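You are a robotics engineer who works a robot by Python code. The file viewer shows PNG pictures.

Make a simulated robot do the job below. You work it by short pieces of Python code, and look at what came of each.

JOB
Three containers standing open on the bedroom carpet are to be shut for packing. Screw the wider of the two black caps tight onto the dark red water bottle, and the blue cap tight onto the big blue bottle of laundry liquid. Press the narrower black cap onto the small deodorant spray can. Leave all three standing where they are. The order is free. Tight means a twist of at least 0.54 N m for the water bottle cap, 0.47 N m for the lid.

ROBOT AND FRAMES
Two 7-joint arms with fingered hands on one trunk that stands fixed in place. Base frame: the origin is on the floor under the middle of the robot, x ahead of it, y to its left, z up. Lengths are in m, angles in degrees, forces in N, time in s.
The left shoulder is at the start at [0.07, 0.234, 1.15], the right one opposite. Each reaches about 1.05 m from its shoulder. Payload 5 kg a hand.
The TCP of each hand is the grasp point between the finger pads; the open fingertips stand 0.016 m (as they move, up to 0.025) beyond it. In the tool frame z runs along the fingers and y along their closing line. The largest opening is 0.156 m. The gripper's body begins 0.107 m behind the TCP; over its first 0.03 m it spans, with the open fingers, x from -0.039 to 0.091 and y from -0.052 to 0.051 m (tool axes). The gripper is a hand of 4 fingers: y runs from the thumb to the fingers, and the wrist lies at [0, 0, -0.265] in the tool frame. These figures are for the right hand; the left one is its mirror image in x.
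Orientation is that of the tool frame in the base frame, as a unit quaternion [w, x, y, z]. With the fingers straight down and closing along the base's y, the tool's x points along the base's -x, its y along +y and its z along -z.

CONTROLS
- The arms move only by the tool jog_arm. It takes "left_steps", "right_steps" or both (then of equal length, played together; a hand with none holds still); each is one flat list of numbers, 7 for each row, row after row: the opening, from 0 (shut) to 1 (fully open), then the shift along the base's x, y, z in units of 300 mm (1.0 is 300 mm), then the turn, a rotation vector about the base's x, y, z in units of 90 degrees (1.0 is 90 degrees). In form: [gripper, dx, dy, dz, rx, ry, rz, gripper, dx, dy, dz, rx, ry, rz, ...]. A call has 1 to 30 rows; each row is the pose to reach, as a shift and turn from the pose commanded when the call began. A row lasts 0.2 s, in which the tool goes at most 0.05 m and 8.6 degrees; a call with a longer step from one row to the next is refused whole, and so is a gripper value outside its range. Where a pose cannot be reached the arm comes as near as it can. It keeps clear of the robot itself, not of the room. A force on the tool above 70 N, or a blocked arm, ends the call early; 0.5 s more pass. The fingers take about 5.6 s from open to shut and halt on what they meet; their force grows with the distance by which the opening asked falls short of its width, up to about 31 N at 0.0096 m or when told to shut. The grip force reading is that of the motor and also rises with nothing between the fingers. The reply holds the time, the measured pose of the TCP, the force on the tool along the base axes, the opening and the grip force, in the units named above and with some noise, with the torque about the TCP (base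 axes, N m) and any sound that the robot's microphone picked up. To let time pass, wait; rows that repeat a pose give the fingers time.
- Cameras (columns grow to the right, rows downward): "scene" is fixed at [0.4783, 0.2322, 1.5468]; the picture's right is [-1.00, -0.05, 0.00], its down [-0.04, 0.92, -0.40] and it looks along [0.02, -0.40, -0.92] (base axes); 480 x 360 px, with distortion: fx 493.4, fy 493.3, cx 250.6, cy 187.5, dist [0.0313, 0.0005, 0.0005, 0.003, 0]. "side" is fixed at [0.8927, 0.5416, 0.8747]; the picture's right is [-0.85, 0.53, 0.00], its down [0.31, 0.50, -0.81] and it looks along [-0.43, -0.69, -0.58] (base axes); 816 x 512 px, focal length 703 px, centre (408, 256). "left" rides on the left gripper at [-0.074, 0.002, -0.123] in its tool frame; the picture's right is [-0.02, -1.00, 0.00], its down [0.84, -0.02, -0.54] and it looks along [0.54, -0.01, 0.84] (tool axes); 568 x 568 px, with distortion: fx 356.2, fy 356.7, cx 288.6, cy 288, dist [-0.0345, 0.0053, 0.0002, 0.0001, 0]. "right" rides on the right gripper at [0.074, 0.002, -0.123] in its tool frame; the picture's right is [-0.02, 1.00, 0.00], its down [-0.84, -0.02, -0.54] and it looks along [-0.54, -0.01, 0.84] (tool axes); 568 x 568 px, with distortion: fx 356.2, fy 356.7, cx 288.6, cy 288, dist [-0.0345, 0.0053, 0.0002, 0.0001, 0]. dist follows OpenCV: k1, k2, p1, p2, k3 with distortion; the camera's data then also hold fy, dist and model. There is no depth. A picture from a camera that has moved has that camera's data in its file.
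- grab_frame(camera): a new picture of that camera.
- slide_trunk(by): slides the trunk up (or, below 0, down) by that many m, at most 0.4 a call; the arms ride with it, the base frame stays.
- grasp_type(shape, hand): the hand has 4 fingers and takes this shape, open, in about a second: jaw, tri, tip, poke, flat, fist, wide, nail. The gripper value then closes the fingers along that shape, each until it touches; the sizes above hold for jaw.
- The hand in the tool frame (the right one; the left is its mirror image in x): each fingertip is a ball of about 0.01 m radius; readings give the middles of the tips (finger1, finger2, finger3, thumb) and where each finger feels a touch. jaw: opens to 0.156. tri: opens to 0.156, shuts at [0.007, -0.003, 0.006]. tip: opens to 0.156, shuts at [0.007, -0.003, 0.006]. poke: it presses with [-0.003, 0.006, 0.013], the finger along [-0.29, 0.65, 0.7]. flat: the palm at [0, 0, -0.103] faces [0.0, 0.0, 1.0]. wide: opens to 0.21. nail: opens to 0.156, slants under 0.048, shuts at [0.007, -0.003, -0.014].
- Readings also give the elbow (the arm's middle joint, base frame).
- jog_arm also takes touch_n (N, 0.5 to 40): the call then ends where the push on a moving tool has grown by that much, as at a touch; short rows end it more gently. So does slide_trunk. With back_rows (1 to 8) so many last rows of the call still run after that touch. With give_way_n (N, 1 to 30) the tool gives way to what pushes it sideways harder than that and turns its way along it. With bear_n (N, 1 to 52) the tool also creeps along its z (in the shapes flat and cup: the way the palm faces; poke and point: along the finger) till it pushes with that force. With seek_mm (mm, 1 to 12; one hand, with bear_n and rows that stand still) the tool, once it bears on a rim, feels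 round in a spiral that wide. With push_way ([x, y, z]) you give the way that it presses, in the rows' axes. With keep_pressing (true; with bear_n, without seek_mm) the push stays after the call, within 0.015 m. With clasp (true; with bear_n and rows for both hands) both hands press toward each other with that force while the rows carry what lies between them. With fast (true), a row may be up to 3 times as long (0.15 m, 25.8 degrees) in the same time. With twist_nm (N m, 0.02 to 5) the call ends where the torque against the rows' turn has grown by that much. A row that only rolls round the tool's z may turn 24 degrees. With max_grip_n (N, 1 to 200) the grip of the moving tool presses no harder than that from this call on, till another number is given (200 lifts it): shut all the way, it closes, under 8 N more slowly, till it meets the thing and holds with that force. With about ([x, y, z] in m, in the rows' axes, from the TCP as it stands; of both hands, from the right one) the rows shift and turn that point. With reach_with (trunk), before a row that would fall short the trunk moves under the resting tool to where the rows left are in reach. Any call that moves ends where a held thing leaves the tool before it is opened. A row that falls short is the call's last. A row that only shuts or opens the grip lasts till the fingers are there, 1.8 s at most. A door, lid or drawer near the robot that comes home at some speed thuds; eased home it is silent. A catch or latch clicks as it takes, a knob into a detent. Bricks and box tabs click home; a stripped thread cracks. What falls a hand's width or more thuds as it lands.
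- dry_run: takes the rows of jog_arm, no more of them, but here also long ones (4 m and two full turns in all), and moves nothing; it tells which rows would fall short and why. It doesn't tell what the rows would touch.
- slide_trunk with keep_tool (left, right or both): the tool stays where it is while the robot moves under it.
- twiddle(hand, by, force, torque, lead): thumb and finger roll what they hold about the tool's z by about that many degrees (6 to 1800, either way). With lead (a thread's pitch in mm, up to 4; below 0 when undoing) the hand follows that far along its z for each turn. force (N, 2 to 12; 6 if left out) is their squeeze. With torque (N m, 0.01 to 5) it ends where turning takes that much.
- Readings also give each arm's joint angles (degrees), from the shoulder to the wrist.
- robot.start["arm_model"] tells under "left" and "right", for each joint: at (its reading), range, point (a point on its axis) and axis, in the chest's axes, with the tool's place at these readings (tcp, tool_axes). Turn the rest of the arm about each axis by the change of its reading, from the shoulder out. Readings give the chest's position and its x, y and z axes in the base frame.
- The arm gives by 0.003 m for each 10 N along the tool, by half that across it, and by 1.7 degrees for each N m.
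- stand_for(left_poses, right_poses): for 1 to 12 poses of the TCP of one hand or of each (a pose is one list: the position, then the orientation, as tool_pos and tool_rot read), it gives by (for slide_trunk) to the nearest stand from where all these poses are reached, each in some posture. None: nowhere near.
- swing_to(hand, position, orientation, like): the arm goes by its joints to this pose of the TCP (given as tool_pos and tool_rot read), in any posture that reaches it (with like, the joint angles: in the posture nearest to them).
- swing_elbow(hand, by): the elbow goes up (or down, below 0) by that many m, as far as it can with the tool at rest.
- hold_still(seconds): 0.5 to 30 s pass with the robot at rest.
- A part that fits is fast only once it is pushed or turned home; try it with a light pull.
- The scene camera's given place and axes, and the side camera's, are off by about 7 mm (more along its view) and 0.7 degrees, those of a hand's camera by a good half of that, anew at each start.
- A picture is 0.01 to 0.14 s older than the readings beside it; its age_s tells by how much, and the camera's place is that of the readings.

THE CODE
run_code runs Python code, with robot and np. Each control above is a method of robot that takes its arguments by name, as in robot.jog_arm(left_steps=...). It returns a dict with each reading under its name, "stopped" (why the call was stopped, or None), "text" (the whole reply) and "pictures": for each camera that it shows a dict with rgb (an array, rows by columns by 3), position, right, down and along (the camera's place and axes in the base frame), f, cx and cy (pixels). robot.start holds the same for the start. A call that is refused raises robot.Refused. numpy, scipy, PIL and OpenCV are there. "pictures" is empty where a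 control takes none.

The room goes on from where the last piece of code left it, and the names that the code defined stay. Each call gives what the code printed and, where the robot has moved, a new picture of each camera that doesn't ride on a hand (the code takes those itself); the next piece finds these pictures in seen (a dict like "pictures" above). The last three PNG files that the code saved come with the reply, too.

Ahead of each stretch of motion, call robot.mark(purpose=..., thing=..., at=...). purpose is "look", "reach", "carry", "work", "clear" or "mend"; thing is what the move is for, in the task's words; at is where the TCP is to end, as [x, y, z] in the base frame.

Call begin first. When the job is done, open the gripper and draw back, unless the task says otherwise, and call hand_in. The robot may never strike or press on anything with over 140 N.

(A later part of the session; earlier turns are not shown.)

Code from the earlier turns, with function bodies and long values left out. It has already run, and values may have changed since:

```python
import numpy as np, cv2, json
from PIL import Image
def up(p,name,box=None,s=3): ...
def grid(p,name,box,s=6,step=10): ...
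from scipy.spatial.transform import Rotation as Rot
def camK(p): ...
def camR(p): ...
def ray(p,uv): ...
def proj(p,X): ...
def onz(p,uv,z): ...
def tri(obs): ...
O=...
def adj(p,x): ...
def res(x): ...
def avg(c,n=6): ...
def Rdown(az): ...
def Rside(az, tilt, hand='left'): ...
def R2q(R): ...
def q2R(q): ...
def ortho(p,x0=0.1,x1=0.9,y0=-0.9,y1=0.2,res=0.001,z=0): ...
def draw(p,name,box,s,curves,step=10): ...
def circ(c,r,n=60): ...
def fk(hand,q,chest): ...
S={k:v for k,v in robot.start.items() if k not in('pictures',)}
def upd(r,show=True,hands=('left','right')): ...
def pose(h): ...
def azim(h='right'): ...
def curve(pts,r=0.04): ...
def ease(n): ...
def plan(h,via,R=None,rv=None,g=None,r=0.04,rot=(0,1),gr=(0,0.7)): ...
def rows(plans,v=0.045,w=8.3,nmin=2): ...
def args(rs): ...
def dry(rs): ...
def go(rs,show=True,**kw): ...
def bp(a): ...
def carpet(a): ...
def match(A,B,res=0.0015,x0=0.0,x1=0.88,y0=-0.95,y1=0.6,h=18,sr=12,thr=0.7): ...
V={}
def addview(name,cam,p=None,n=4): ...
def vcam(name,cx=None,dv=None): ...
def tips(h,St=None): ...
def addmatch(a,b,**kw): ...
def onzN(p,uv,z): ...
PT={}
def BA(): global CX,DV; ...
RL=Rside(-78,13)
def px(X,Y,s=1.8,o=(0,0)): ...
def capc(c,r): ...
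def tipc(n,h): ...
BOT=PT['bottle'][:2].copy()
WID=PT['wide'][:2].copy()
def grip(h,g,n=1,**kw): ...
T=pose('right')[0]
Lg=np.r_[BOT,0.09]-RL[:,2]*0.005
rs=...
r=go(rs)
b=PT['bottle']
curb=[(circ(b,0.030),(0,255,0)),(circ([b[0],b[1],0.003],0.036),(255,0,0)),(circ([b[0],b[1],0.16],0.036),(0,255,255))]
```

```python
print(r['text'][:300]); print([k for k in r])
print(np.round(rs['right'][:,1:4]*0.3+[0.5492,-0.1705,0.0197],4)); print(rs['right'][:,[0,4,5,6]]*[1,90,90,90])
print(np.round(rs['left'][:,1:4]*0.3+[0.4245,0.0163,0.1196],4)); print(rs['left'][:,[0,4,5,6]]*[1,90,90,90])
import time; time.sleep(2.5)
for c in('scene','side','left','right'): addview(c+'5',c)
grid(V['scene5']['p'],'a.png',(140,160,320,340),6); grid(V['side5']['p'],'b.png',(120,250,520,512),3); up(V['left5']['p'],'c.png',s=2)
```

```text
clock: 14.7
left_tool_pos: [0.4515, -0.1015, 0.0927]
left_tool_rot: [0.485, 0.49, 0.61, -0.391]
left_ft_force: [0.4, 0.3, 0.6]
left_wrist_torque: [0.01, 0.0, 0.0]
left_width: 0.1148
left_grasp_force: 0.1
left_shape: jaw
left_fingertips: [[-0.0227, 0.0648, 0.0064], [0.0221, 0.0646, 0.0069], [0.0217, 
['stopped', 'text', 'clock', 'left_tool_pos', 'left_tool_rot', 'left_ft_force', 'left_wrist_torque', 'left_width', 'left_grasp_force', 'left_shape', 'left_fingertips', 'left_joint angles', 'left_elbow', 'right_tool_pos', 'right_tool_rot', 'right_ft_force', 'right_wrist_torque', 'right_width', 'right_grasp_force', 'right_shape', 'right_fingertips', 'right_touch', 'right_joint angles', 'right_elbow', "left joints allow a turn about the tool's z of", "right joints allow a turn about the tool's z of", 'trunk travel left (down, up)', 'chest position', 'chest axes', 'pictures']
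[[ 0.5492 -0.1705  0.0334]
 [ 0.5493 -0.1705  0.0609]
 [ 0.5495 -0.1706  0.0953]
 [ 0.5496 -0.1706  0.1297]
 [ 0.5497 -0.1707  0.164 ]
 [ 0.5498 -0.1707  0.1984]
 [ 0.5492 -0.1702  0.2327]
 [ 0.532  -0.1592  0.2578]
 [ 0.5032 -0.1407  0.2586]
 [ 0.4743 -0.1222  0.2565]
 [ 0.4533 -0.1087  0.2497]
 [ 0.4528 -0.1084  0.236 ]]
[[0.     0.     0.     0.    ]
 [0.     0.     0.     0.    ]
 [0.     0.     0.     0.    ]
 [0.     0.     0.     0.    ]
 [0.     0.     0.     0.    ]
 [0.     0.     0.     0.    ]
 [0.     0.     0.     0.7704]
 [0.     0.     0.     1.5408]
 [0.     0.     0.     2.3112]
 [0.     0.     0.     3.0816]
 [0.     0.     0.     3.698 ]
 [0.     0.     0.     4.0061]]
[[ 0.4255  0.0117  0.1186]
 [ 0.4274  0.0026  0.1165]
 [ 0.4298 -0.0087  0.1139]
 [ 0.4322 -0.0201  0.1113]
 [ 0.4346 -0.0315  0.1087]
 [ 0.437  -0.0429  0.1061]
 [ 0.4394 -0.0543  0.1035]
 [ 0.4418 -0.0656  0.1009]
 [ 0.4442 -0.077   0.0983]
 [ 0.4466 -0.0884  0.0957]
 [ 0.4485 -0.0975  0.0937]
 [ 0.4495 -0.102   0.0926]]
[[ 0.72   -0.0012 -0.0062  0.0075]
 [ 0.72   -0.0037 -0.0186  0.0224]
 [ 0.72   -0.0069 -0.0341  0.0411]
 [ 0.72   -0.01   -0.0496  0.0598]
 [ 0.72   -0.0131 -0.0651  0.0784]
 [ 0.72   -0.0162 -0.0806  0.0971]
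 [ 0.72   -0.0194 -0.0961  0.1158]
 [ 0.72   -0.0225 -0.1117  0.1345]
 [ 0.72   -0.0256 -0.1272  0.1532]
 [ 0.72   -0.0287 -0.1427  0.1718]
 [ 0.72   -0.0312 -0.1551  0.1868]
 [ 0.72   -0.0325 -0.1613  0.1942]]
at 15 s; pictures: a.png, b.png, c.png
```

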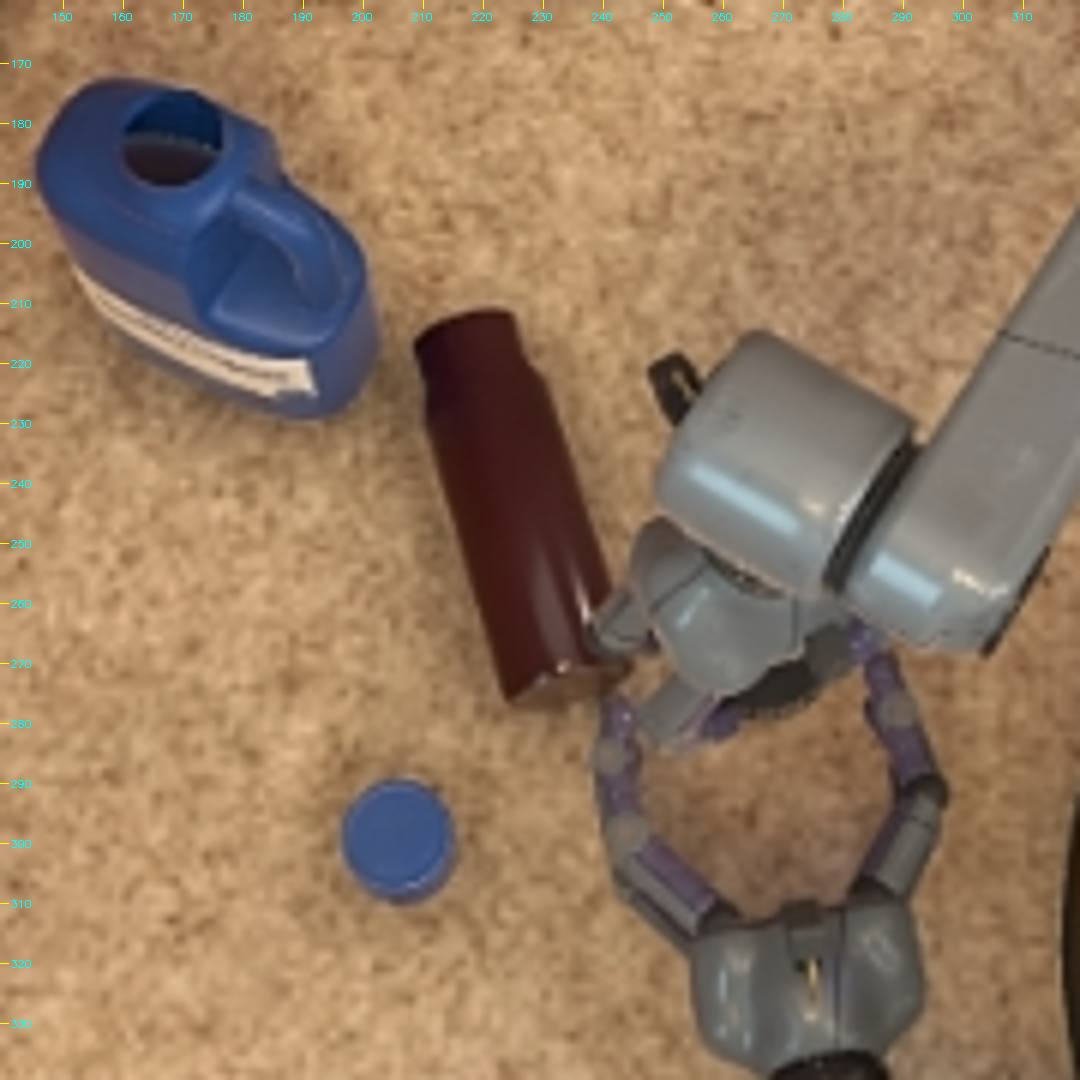

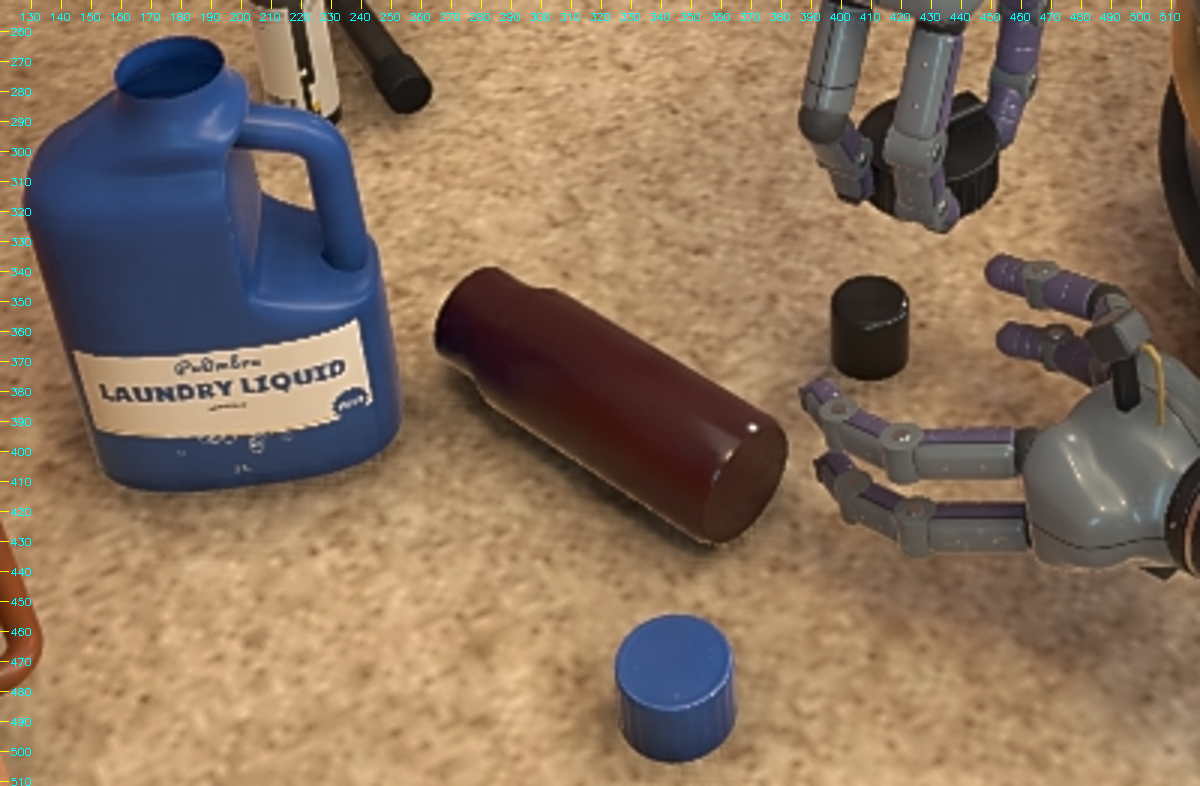

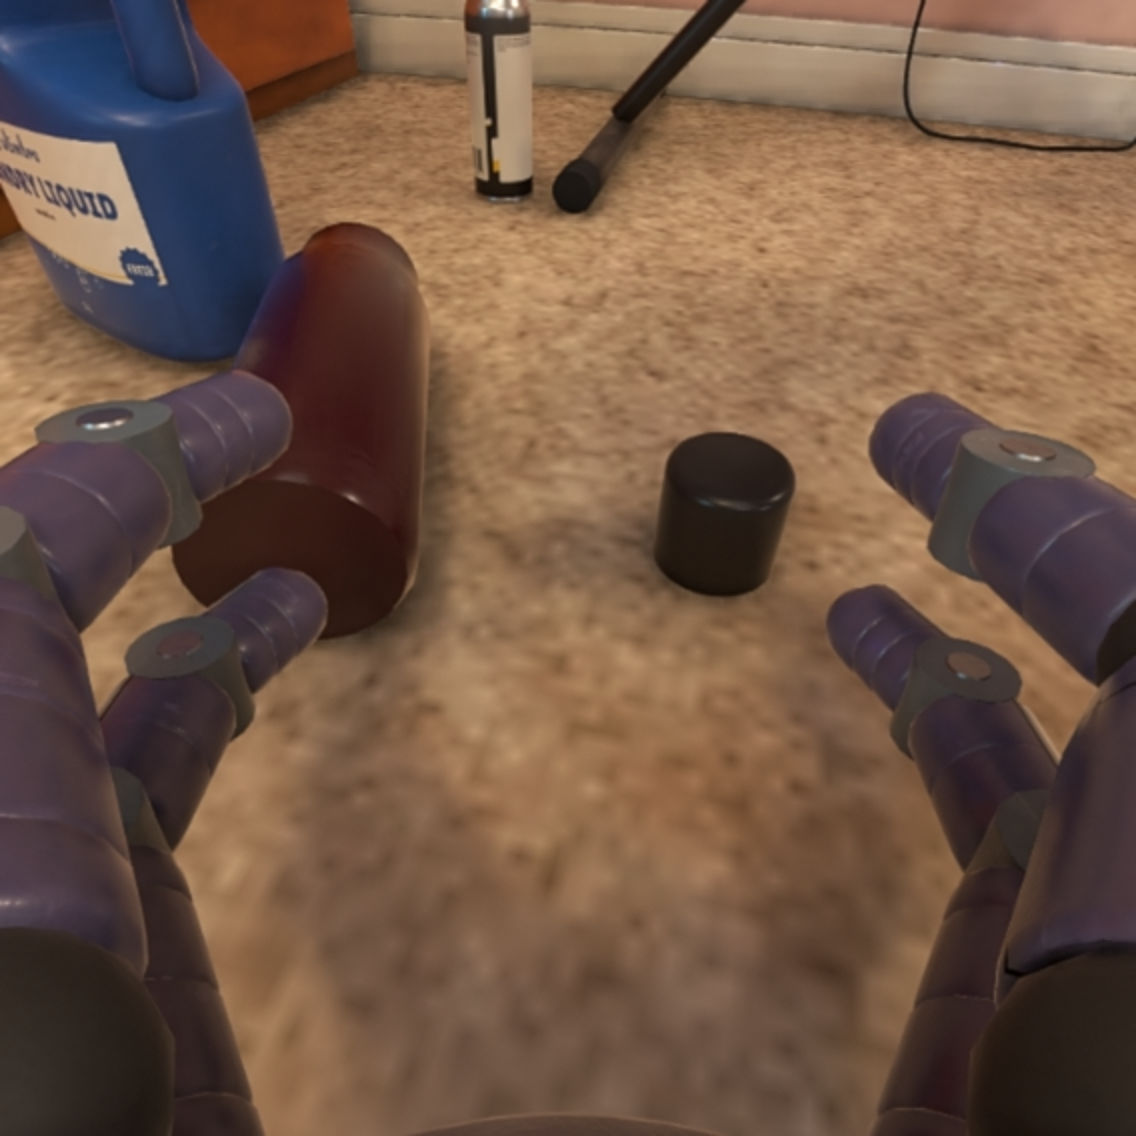

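```python
Bb,e=tri([(vcam('side5'),(367.8,409.5)),(vcam('scene5'),(233.8,272.3)),(vcam('left5'),px(293,559,2))]);print(Bb,e)
Bm,e=tri([(vcam('side5'),(275.5,352.8)),(vcam('scene5'),(217,214.5))]);print(Bm,e)
ax=Bm-Bb; print(np.linalg.norm(ax)); ax[2]=0; ax/=np.linalg.norm(ax); azb=np.degrees(np.arctan2(ax[1],ax[0])); print(azb)
def circ3(c,a,r,n=50):
    e1=np.cross(a,[0.31,0.2,0.9]);e1/=np.linalg.norm(e1);e2=np.cross(a,e1);t=np.linspace(0,2*np.pi,n,endpoint=False)
    return np.array(c)+r*(np.outer(np.cos(t),e1)+np.outer(np.sin(t),e2))
def botc(B,a): return [(circ3(B+a*0.004,a,0.0358),(255,0,0)),(circ3(B+a*0.1,a,0.0358),(255,255,0)),(circ3(B+a*0.16,a,0.0358),(0,255,255)),(circ3(B+a*0.203,a,0.0295),(0,255,0))]
Bb[2]=0.037
draw(vcam('side5'),'a.png',(240,310,420,450),6,botc(Bb,ax));draw(vcam('left5'),'b.png',(50,90,260,340),4,botc(Bb,ax));draw(vcam('scene5'),'c.png',(180,195,270,290),10,botc(Bb,ax))
for h_,tau in [(0.1,6),(0.1,3),(0.1,0),(0.09,5)]:
    Rp=Rside(azb,90+tau); Gp=Bb+ax*h_-Rp[:,2]*0.005
    print(h_,tau,Gp,robot.stand_for(left_poses=[list(map(float,Gp))+R2q(Rp)])['text'])
    Rf=Rside(-75,tau); Gf=np.r_[BOT,h_+0.001]-Rf[:,2]*0.005
    print('   final',robot.stand_for(left_poses=[list(map(float,Gf))+R2q(Rf)])['text'])
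    dry(rows({'left':plan('left',[Gp+[0,0,0.15]],R=Rp),'right':plan('right',[[0.38,-0.46,0.34]])}))
```

```text
[ 0.5465 -0.1338  0.0377] [array([-1.4,  0.2]), array([0.7, 0.5]), array([ 0.1, -1.3])]
[ 0.6154 -0.3246  0.0391] [array([0.8, 0.2]), array([-0.3, -0.3])]
0.20286695933906262
-70.15192627473945
0.1 6 [ 0.5806 -0.2284  0.042 ] by: None
   final by: -0.1
12 rows: left hand would fall short: row 11, 12 (row 11: the arm would meet the robot's body; short by 0.008 m and 3.0 degrees; the last pose is in reach with the trunk moved by -0.15 m; with reach_with the robot looks for a place from which the rows are in reach)
right hand would fall short: row 12 (row 12: joint 7 at its end (1 is at the shoulder); short by 0.004 m and 0.0 degrees; another posture of the arm reaches the last pose; with reach_with the robot looks for a place from which the rows are in reach)
left fingertips at the last pose, as now bent (base frame): [[0.649, -0.228, 0.183], [0.634, -0.187, 0.187], [0.51, -0.231, 0.187], [0.525, -0.272, 0.184]]
right fingertips at the last pose, as now bent (base frame): [[0.363, -0.498, 0.333], [0.341, -0.46, 0.334], [0.397, -0.425, 0.333], [0.42, -0.464, 0.333]]
0.1 3 [ 0.5806 -0.2281  0.042 ] by: None
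   final by: -0.1
12 rows: left hand would fall short: row 12 (row 12: the arm would meet the robot's body; short by 0.005 m and 2.0 degrees; the last pose is in reach with the trunk moved by -0.15 m; with reach_with the robot looks for a place from which the rows are in reach)
right hand would fall short: row 12 (row 12: joint 7 at its end (1 is at the shoulder); short by 0.004 m and 0.0 degrees; another posture of the arm reaches the last pose; with reach_with the robot looks for a place from which the rows are in reach)
left fingertips at the last pose, as now bent (base frame): [[0.649, -0.228, 0.184], [0.634, -0.187, 0.186], [0.51, -0.231, 0.186], [0.525, -0.272, 0.185]]
right fingertips at the last pose, as now bent (base frame): [[0.363, -0.498, 0.333], [0.341, -0.46, 0.334], [0.397, -0.425, 0.333], [0.42, -0.464, 0.333]]
0.1 0 [ 0.5805 -0.2279  0.042 ] by: None
   final by: -0.1
11 rows: right hand would fall short: row 11 (row 11: joint 7 at its end (1 is at the shoulder); short by 0.004 m and 0.0 degrees; another posture of the arm reaches the last pose; with reach_with the robot looks for a place from which the rows are in reach)
left fingertips at the last pose, as now bent (base frame): [[0.649, -0.228, 0.185], [0.634, -0.187, 0.185], [0.51, -0.231, 0.185], [0.525, -0.272, 0.186]]
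right fingertips at the last pose, as now bent (base frame): [[0.363, -0.498, 0.333], [0.341, -0.46, 0.334], [0.397, -0.425, 0.333], [0.42, -0.464, 0.333]]
0.09 5 [ 0.5772 -0.2189  0.042 ] by: None
   final by: -0.1
12 rows: left hand would fall short: row 12 (row 12: the arm would meet the robot's body; short by 0.005 m and 2.0 degrees; the last pose is in reach with the trunk moved by -0.15 m; with reach_with the robot looks for a place from which the rows are in reach)
right hand would fall short: row 12 (row 12: joint 7 at its end (1 is at the shoulder); short by 0.004 m and 0.0 degrees; another posture of the arm reaches the last pose; with reach_with the robot looks for a place from which the rows are in reach)
left fingertips at the last pose, as now bent (base frame): [[0.645, -0.219, 0.183], [0.631, -0.177, 0.187], [0.506, -0.221, 0.187], [0.522, -0.263, 0.184]]
right fingertips at the last pose, as now bent (base frame): [[0.363, -0.498, 0.333], [0.341, -0.46, 0.334], [0.397, -0.425, 0.333], [0.42, -0.464, 0.333]]
at 15 s; pictures: scene, side, a.png, b.png, c.png
```

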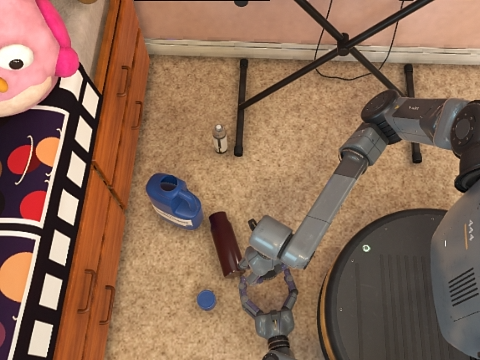

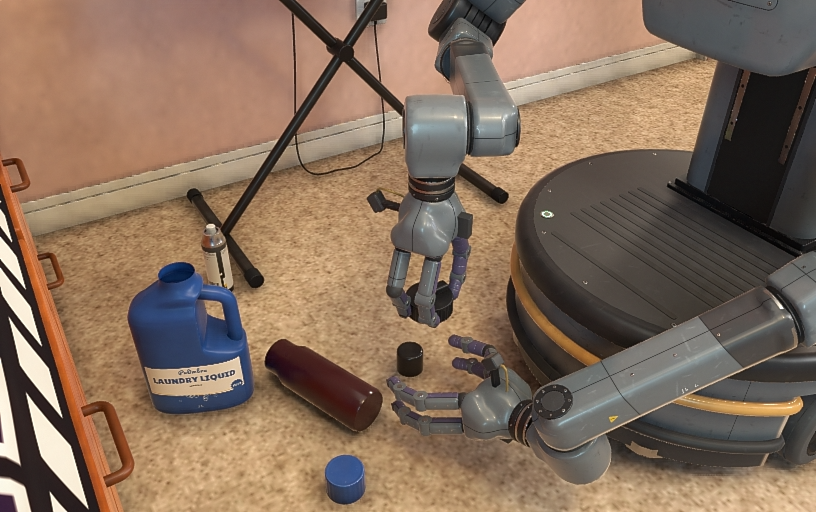

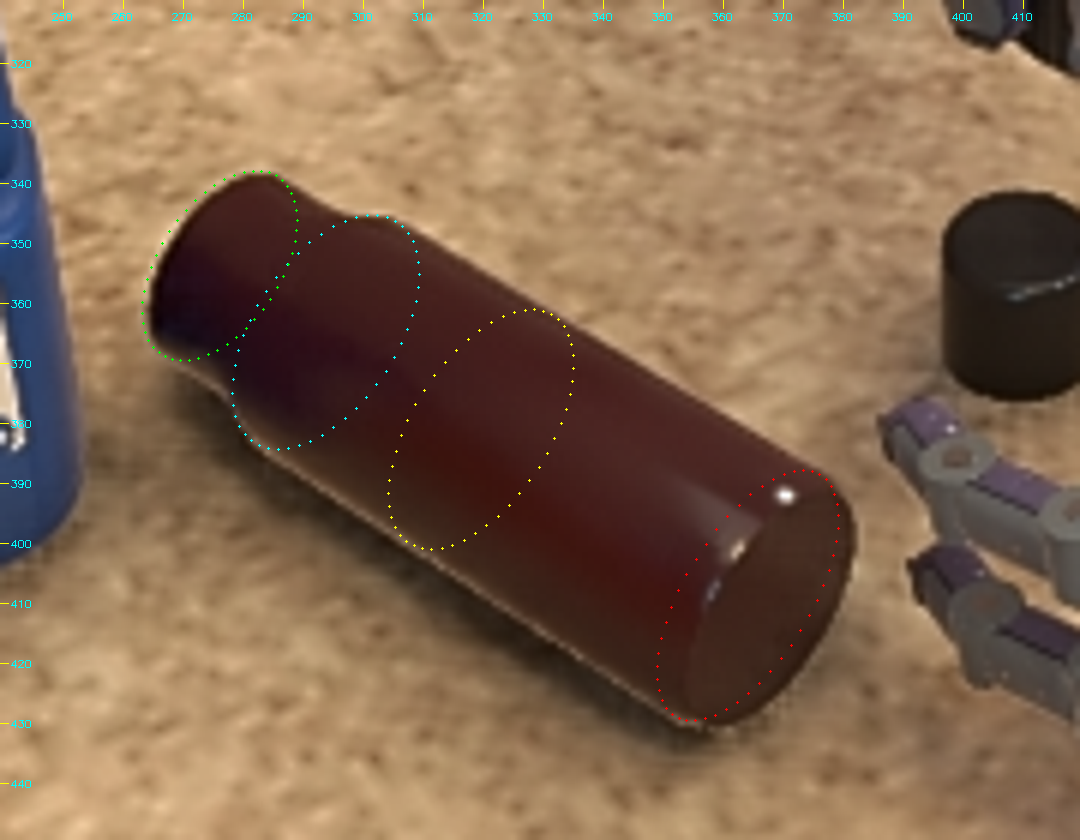

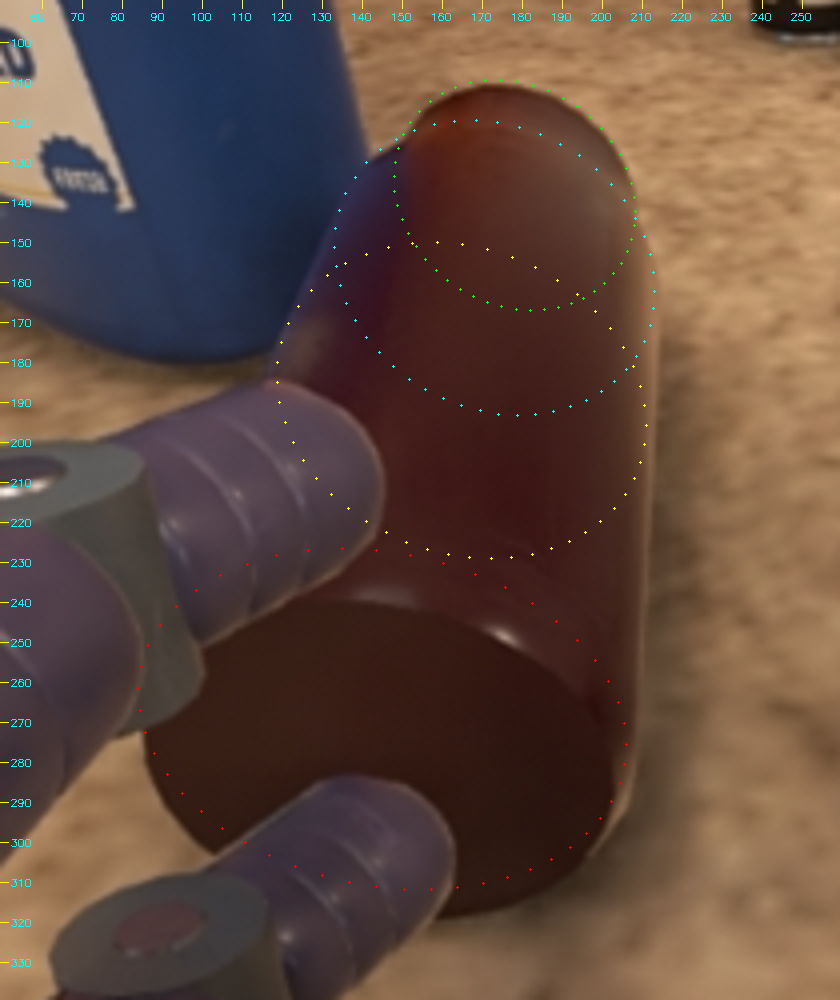

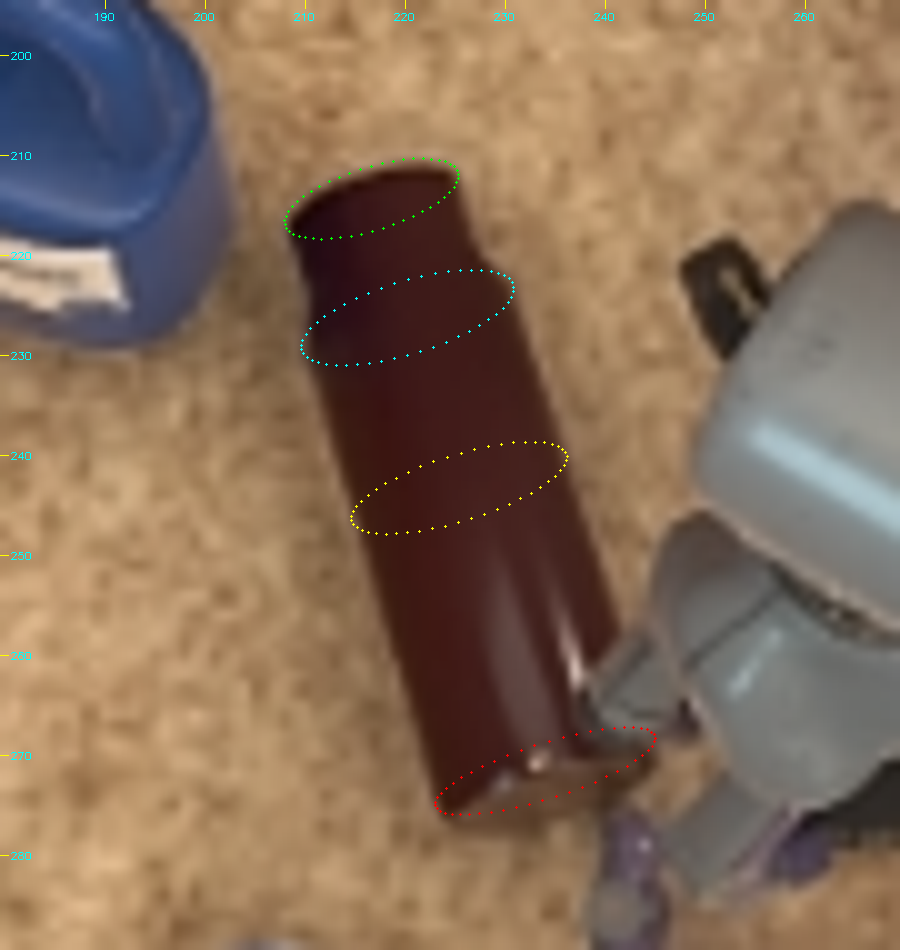

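```python
Bb=np.array([0.5455,-0.1338,0.037]); azb=-70.0; ax=np.array([np.cos(np.radians(azb)),np.sin(np.radians(azb)),0])
def pick(h_,tau,roll):
    Rp=Rot.from_rotvec(ax*np.radians(roll)).as_matrix()@Rside(azb,90+tau); return Bb+ax*h_-Rp[:,2]*0.004,Rp
def dry(rs): print(len(list(rs.values())[0]),'rows:',' | '.join(l for l in robot.dry_run(**args(rs))['text'].split('\n') if 'fingertips' not in l))
for h_,tau,roll in [(0.1,5,0),(0.1,5,10),(0.1,5,-8),(0.095,3,0),(0.095,3,8),(0.09,4,0),(0.09,4,8),(0.1,0,0),(0.1,0,8),(0.11,0,0),(0.11,0,8)]:
    Gp,Rp=pick(h_,tau,roll); print(h_,tau,roll,Gp-Rp[:,2]*0.265,end=' ')
    dry(rows({'left':plan('left',[[0.47,-0.09,0.17],Gp+[0,0,0.152]],R=Rp,rot=(0.1,1)),'right':plan('right',[[0.42,-0.25,0.31],[0.34,-0.47,0.33]],R=Rdown(280))}))
for h_,tau,az in [(0.1,0,-78),(0.1,0,-90),(0.1,0,-100),(0.095,3,-78),(0.095,3,-90),(0.11,0,-85)]:
    Rf=Rside(az,tau); Gf=np.r_[BOT,h_+0.001]-Rf[:,2]*0.005; print(h_,tau,az,end=' '); dry(rows({'left':plan('left',[Gf],R=Rf)}))
```

```text
0.1 5 0 [ 0.5877 -0.2498  0.305 ] 13 rows: left hand would fall short: row 13 (row 13: the arm would meet the robot's body; short by 0.007 m and 3.0 degrees; the last pose is in reach with the trunk moved by -0.15 m; with reach_with the robot looks for a place from which the rows are in reach)
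0.1 5 10 [ 0.544  -0.2657  0.3009] 13 rows: left hand would fall short: row 12 (row 12: the arm would meet the robot's body; short by 0.009 m and 3.0 degrees; the last pose is in reach with the trunk moved by -0.15 m; with reach_with the robot looks for a place from which the rows are in reach)
0.1 5 -8 [ 0.6228 -0.237   0.3024] 13 rows: left hand would fall short: row 13 (row 13: the arm is stretched; short by 0.009 m and 3.0 degrees; the last pose is in reach with the trunk moved by -0.1 m; with reach_with the robot looks for a place from which the rows are in reach)
0.095 3 0 [ 0.5828 -0.2363  0.3056] 13 rows: every row is in reach
0.095 3 8 [ 0.5477 -0.2491  0.303 ] 13 rows: left hand would fall short: row 13 (row 13: the arm would meet the robot's body; short by 0.005 m and 2.0 degrees; the last pose is in reach with the trunk moved by -0.15 m; with reach_with the robot looks for a place from which the rows are in reach)
0.09 4 0 [ 0.5827 -0.236   0.3053] 13 rows: every row is in reach
0.09 4 8 [ 0.5476 -0.2488  0.3027] 13 rows: left hand would fall short: row 13 (row 13: the arm would meet the robot's body; short by 0.005 m and 2.0 degrees; the last pose is in reach with the trunk moved by -0.15 m; with reach_with the robot looks for a place from which the rows are in reach)
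0.1 0 0 [ 0.5797 -0.2278  0.306 ] 12 rows: every row is in reach
0.1 0 8 [ 0.5445 -0.2406  0.3034] 13 rows: every row is in reach
0.11 0 0 [ 0.5831 -0.2372  0.306 ] 12 rows: left hand would fall short: row 12 (row 12: the arm would meet the robot's body; short by 0.007 m and 2.0 degrees; the last pose is in reach with the trunk moved by -0.15 m; with reach_with the robot looks for a place from which the rows are in reach)
0.11 0 8 [ 0.5479 -0.25    0.3034] 13 rows: left hand would fall short: row 13 (row 13: the arm would meet the robot's body; short by 0.007 m and 2.0 degrees; the last pose is in reach with the trunk moved by -0.15 m; with reach_with the robot looks for a place from which the rows are in reach)
0.1 0 -78 2 rows: every row is in reach
0.1 0 -90 4 rows: every row is in reach
0.1 0 -100 5 rows: left hand would fall short: row 5 (row 5: the arm is stretched; short by 0.001 m and 3.0 degrees; the last pose is in reach with the trunk moved by -0.1 m; with reach_with the robot looks for a place from which the rows are in reach)
0.095 3 -78 2 rows: every row is in reach
0.095 3 -90 2 rows: every row is in reach
0.11 0 -85 2 rows: every row is in reach
at 15 s; pictures: scene, side
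```

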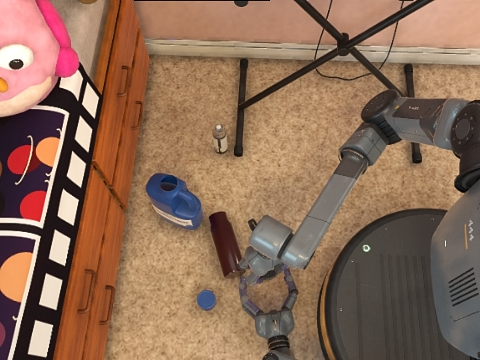

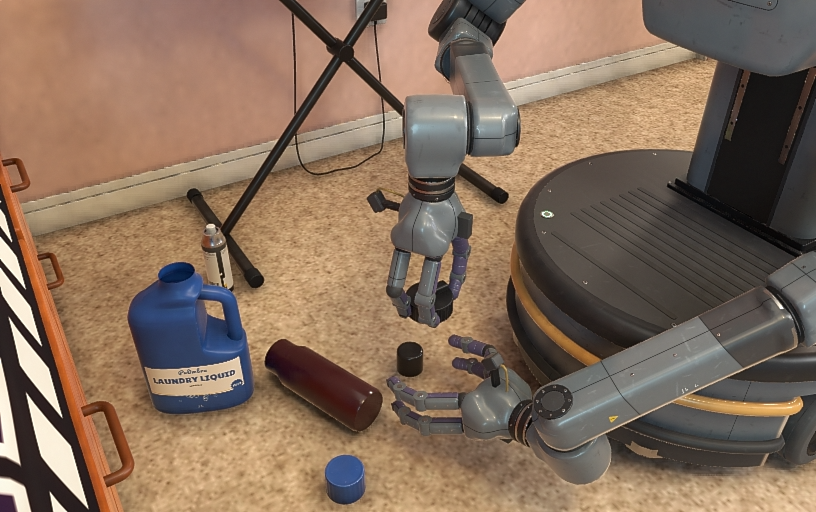

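```python
Gp,Rp=pick(0.095,2,0)
rs=rows({'left':plan('left',[[0.47,-0.09,0.17],Gp+[0,0,0.148]],R=Rp,rot=(0.1,1)),'right':plan('right',[[0.42,-0.25,0.31],[0.34,-0.47,0.33]],R=Rdown(280))},v=0.035,w=7)
dry(rs)
robot.mark(purpose='mend',thing='dark red water bottle',at=[float(v) for v in Gp])
r=go(rs); print(S['trunk travel left (down, up)'])
addview('l6','left');addview('r6','right')
draw(vcam('l6'),'a.png',(0,0,568,568),2,botc(Bb,ax)+[(circ(PT['jug'],0.025),(0,255,0))]+[(circ(t-[0,0,0.148],0.01,16),(255,255,255)) for t in tips('left')],50); up(V['r6']['p'],'b.png',s=1.5)
```

```text
15 rows: left hand would fall short: row 15 (row 15: the arm would meet the robot's body; short by 0.007 m and 2.0 degrees; the last pose is in reach with the trunk moved by -0.15 m; with reach_with the robot looks for a place from which the rows are in reach)
stopped: None clock 19.4 chest [0.0007, -0.0008, 0.7703] {'the right forearm leant on something, up to 39 N': '', 'heard': 'click, click, click, click', 'hardest press of base, trunk or arm so far': '33 N'}
   left {'tool_pos': [0.5743, -0.2201, 0.1896], 'tool_rot': [0.001, 0.577, 0.817, -0.004], 'ft_force': [-0.8, 0.0, 0.5], 'wrist_torque': [0.0, 0.03, -0.03], 'width': 0.1148, 'grasp_force': 0.1, 'shape': 'jaw', 'fingertips': [[-0.0227, 0.0648, 0.0064], [0.0221, 0.0646, 0.0069], [0.0217, -0.0674, 0.0066], [-0.0215, -0.0658, 0.0054]], 'joint angles': [43.8, -15.5, -72.5, 50.5, 37.8, -81.5, 82.0], 'elbow': [0.3061, 0.1139, 0.543], 'hand out of reach, approached as far as the arm can': "row 15 (row 15: the arm would meet the robot's body; short by 0.006 m and 3.0 degrees)", "joints allow a turn about the tool's z of": [260.0, 0.0]}
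   right {'tool_pos': [0.3417, -0.4704, 0.3296], 'tool_rot': [0.002, 0.768, -0.64, -0.003], 'ft_force': [0.1, -1.2, 0.3], 'wrist_torque': [0.01, -0.01, 0.01], 'width': 0.0487, 'grasp_force': 25.2, 'shape': 'jaw', 'fingertips': [[0.0222, 0.0339, 0.0063], [-0.0222, 0.0344, 0.0044], [-0.0222, -0.0331, 0.0059], [0.0225, -0.0324, 0.0062]], 'touch': [[0.0201, 0.0282, 0.006], [-0.0189, 0.0273, 0.0054], [-0.0202, -0.0268, 0.0053], [0.0186, -0.0274, 0.0062]], 'joint angles': [-1.6, 124.1, -45.9, 138.4, 81.5, -34.4, -151.9], 'elbow': [0.0979, -0.5384, 0.9463], "joints allow a turn about the tool's z of": [320.0, -20.0]}
[-0.156, 0.784]
at 19 s; hardest press of base, trunk or arm so far: 33 N; pictures: scene, side, a.png, b.png
```

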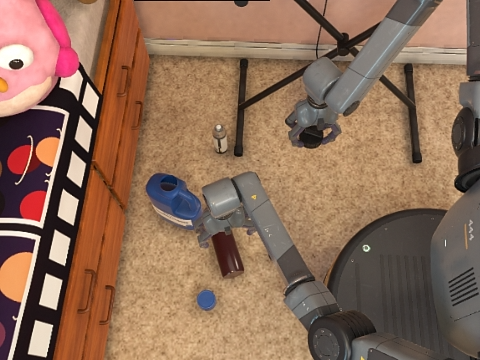

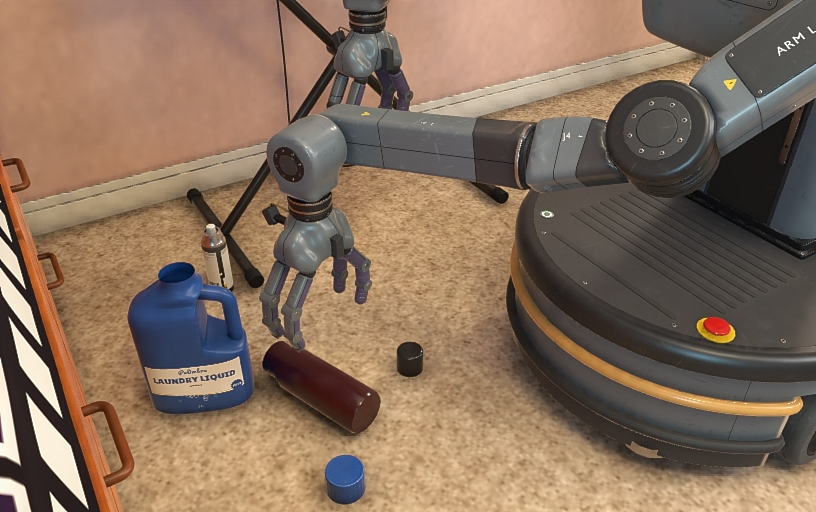

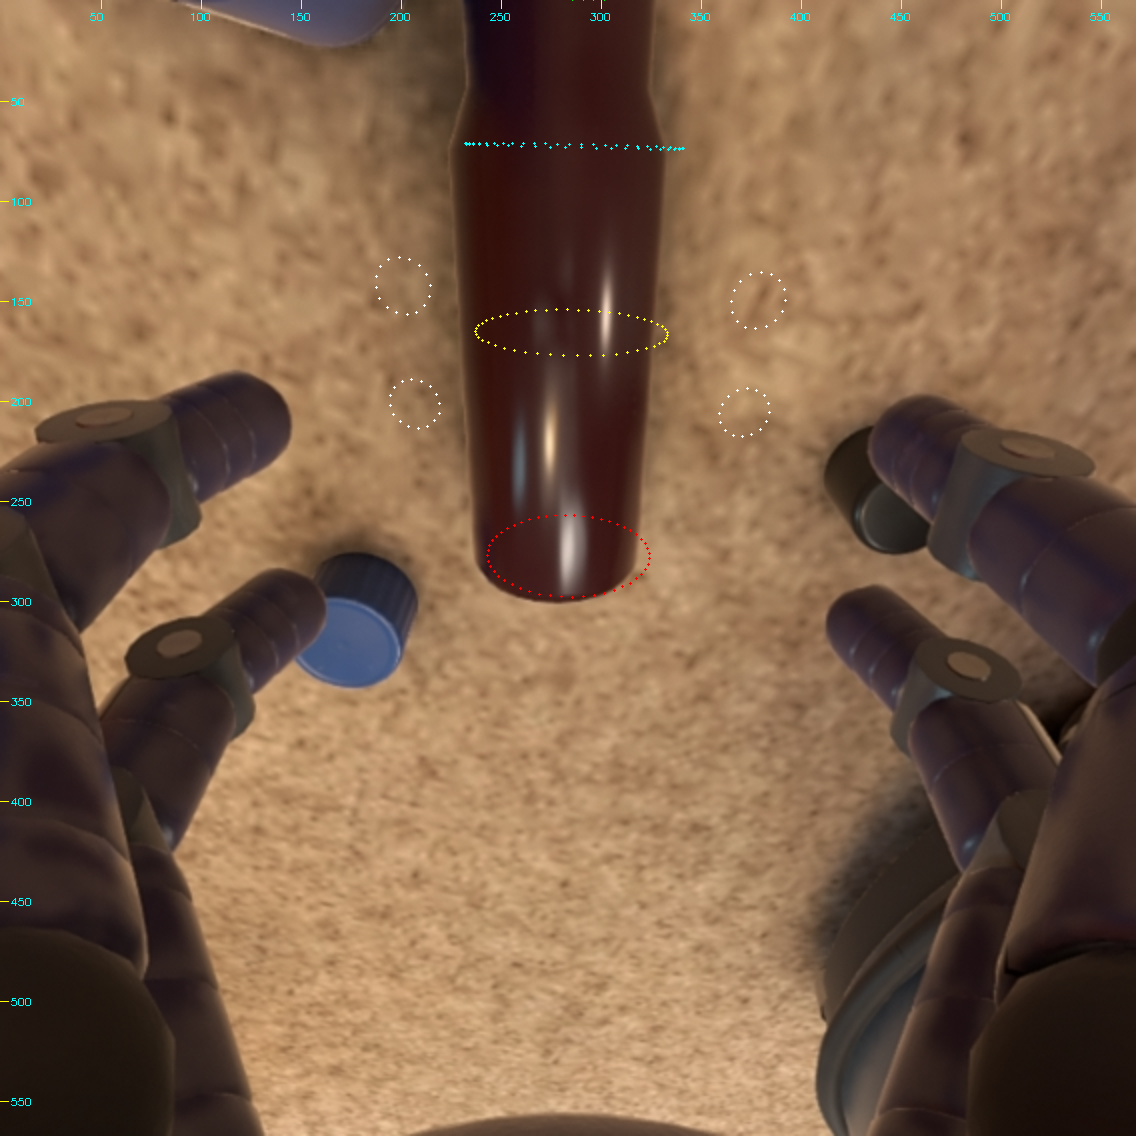

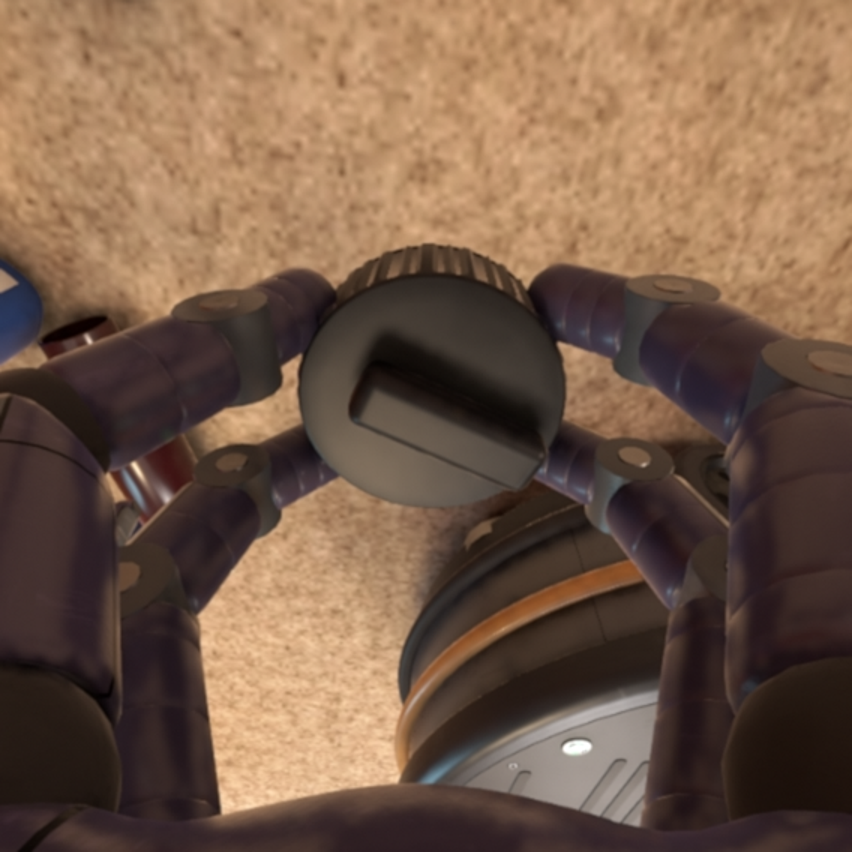

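```python
print(r['text'][-700:])
time.sleep(2.5)
for c in('scene','side'): addview(c+'6',c)
a=np.vstack([V[n]['p']['rgb'][0:110,130:480] for n in('scene','scene5','scene6')]).astype(np.uint8); Image.fromarray(a).resize((1400,1320),Image.BICUBIC).save('a.png')
a=np.hstack([V[n]['p']['rgb'][0:300,170:440] for n in('side5','side6')]).astype(np.uint8); Image.fromarray(a).resize((1620,900),Image.BICUBIC).save('b.png')
print(fk('right',S['right_joint angles'],np.array(S['chest position']))[2])
print('X joint',tri([(vcam('scene'),px(858,112,2.5)),(vcam('l1'),px(806,166)),(vcam('side'),(340,50))]))
print('foot L',tri([(vcam('scene'),px(603,267,2.5)),(vcam('l1'),px(535,380)),(vcam('side'),px(405,420))]))
print('foot L end',tri([(vcam('scene'),px(596,383,2.5)),(vcam('l1'),px(507,454)),(vcam('side'),px(461,504))]))
print('foot R',tri([(vcam('scene'),px(1033,270,2.5)),(vcam('side'),px(815,290))]))
print([onz(vcam('scene'),px(602,7,2.5),z) for z in(0.6,0.7,0.75,0.8)])
```

```text
0331, 0.0059], [0.0225, -0.0324, 0.0062]]
right_touch: [[0.0201, 0.0282, 0.006], [-0.0189, 0.0273, 0.0054], [-0.0202, -0.0268, 0.0053], [0.0186, -0.0274, 0.0062]]
right_joint angles: [-1.6, 124.1, -45.9, 138.4, 81.5, -34.4, -151.9]
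right_elbow: [0.0979, -0.5384, 0.9463]
left joints allow a turn about the tool's z of: [260.0, 0.0]
right joints allow a turn about the tool's z of: [320.0, -20.0]
the right forearm leant on something, up to 39 N
trunk travel left (down, up): [-0.156, 0.784]
chest position: [0.0007, -0.0008, 0.7703]
chest axes: [[1.0, 0.0001, -0.0001], [-0.0001, 1.0, 0.0005], [0.0001, -0.0005, 1.0]]
heard: click, click, click, click
hardest press of base, trunk or arm so far: 33 N
[[ 0.0706 -0.1578  0.7704]
 [ 0.0706 -0.2344  0.7704]
 [ 0.0722 -0.3217  0.8295]
 [ 0.0984 -0.5386  0.9471]
 [ 0.1748 -0.5189  0.8325]
 [ 0.3431 -0.471   0.5947]
 [ 0.3429 -0.471   0.5397]]
X joint (array([ 0.2485, -0.7596,  0.3678]), [array([0.1, 0. ]), array([-0.2,  0. ]), array([-0. , -0.1])])
foot L (array([ 0.5576, -0.7492,  0.0243]), [array([0.3, 0.4]), array([ 0.3, -0.1]), array([-1.1, -0.1])])
foot L end (array([ 0.5596, -0.5635,  0.019 ]), [array([-0.2,  0.1]), array([0.3, 0.1]), array([-0.2, -0.2])])
foot R (array([-0.0654, -0.7767,  0.0155]), [array([0.1, 0.1]), array([-0.2, -0. ])])
[array([ 0.5466, -0.6865,  0.6   ]), array([ 0.5398, -0.5905,  0.7   ]), array([ 0.5364, -0.5425,  0.75  ]), array([ 0.533 , -0.4945,  0.8   ])]
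at 19 s; hardest press of base, trunk or arm so far: 33 N; pictures: a.png, b.png
```

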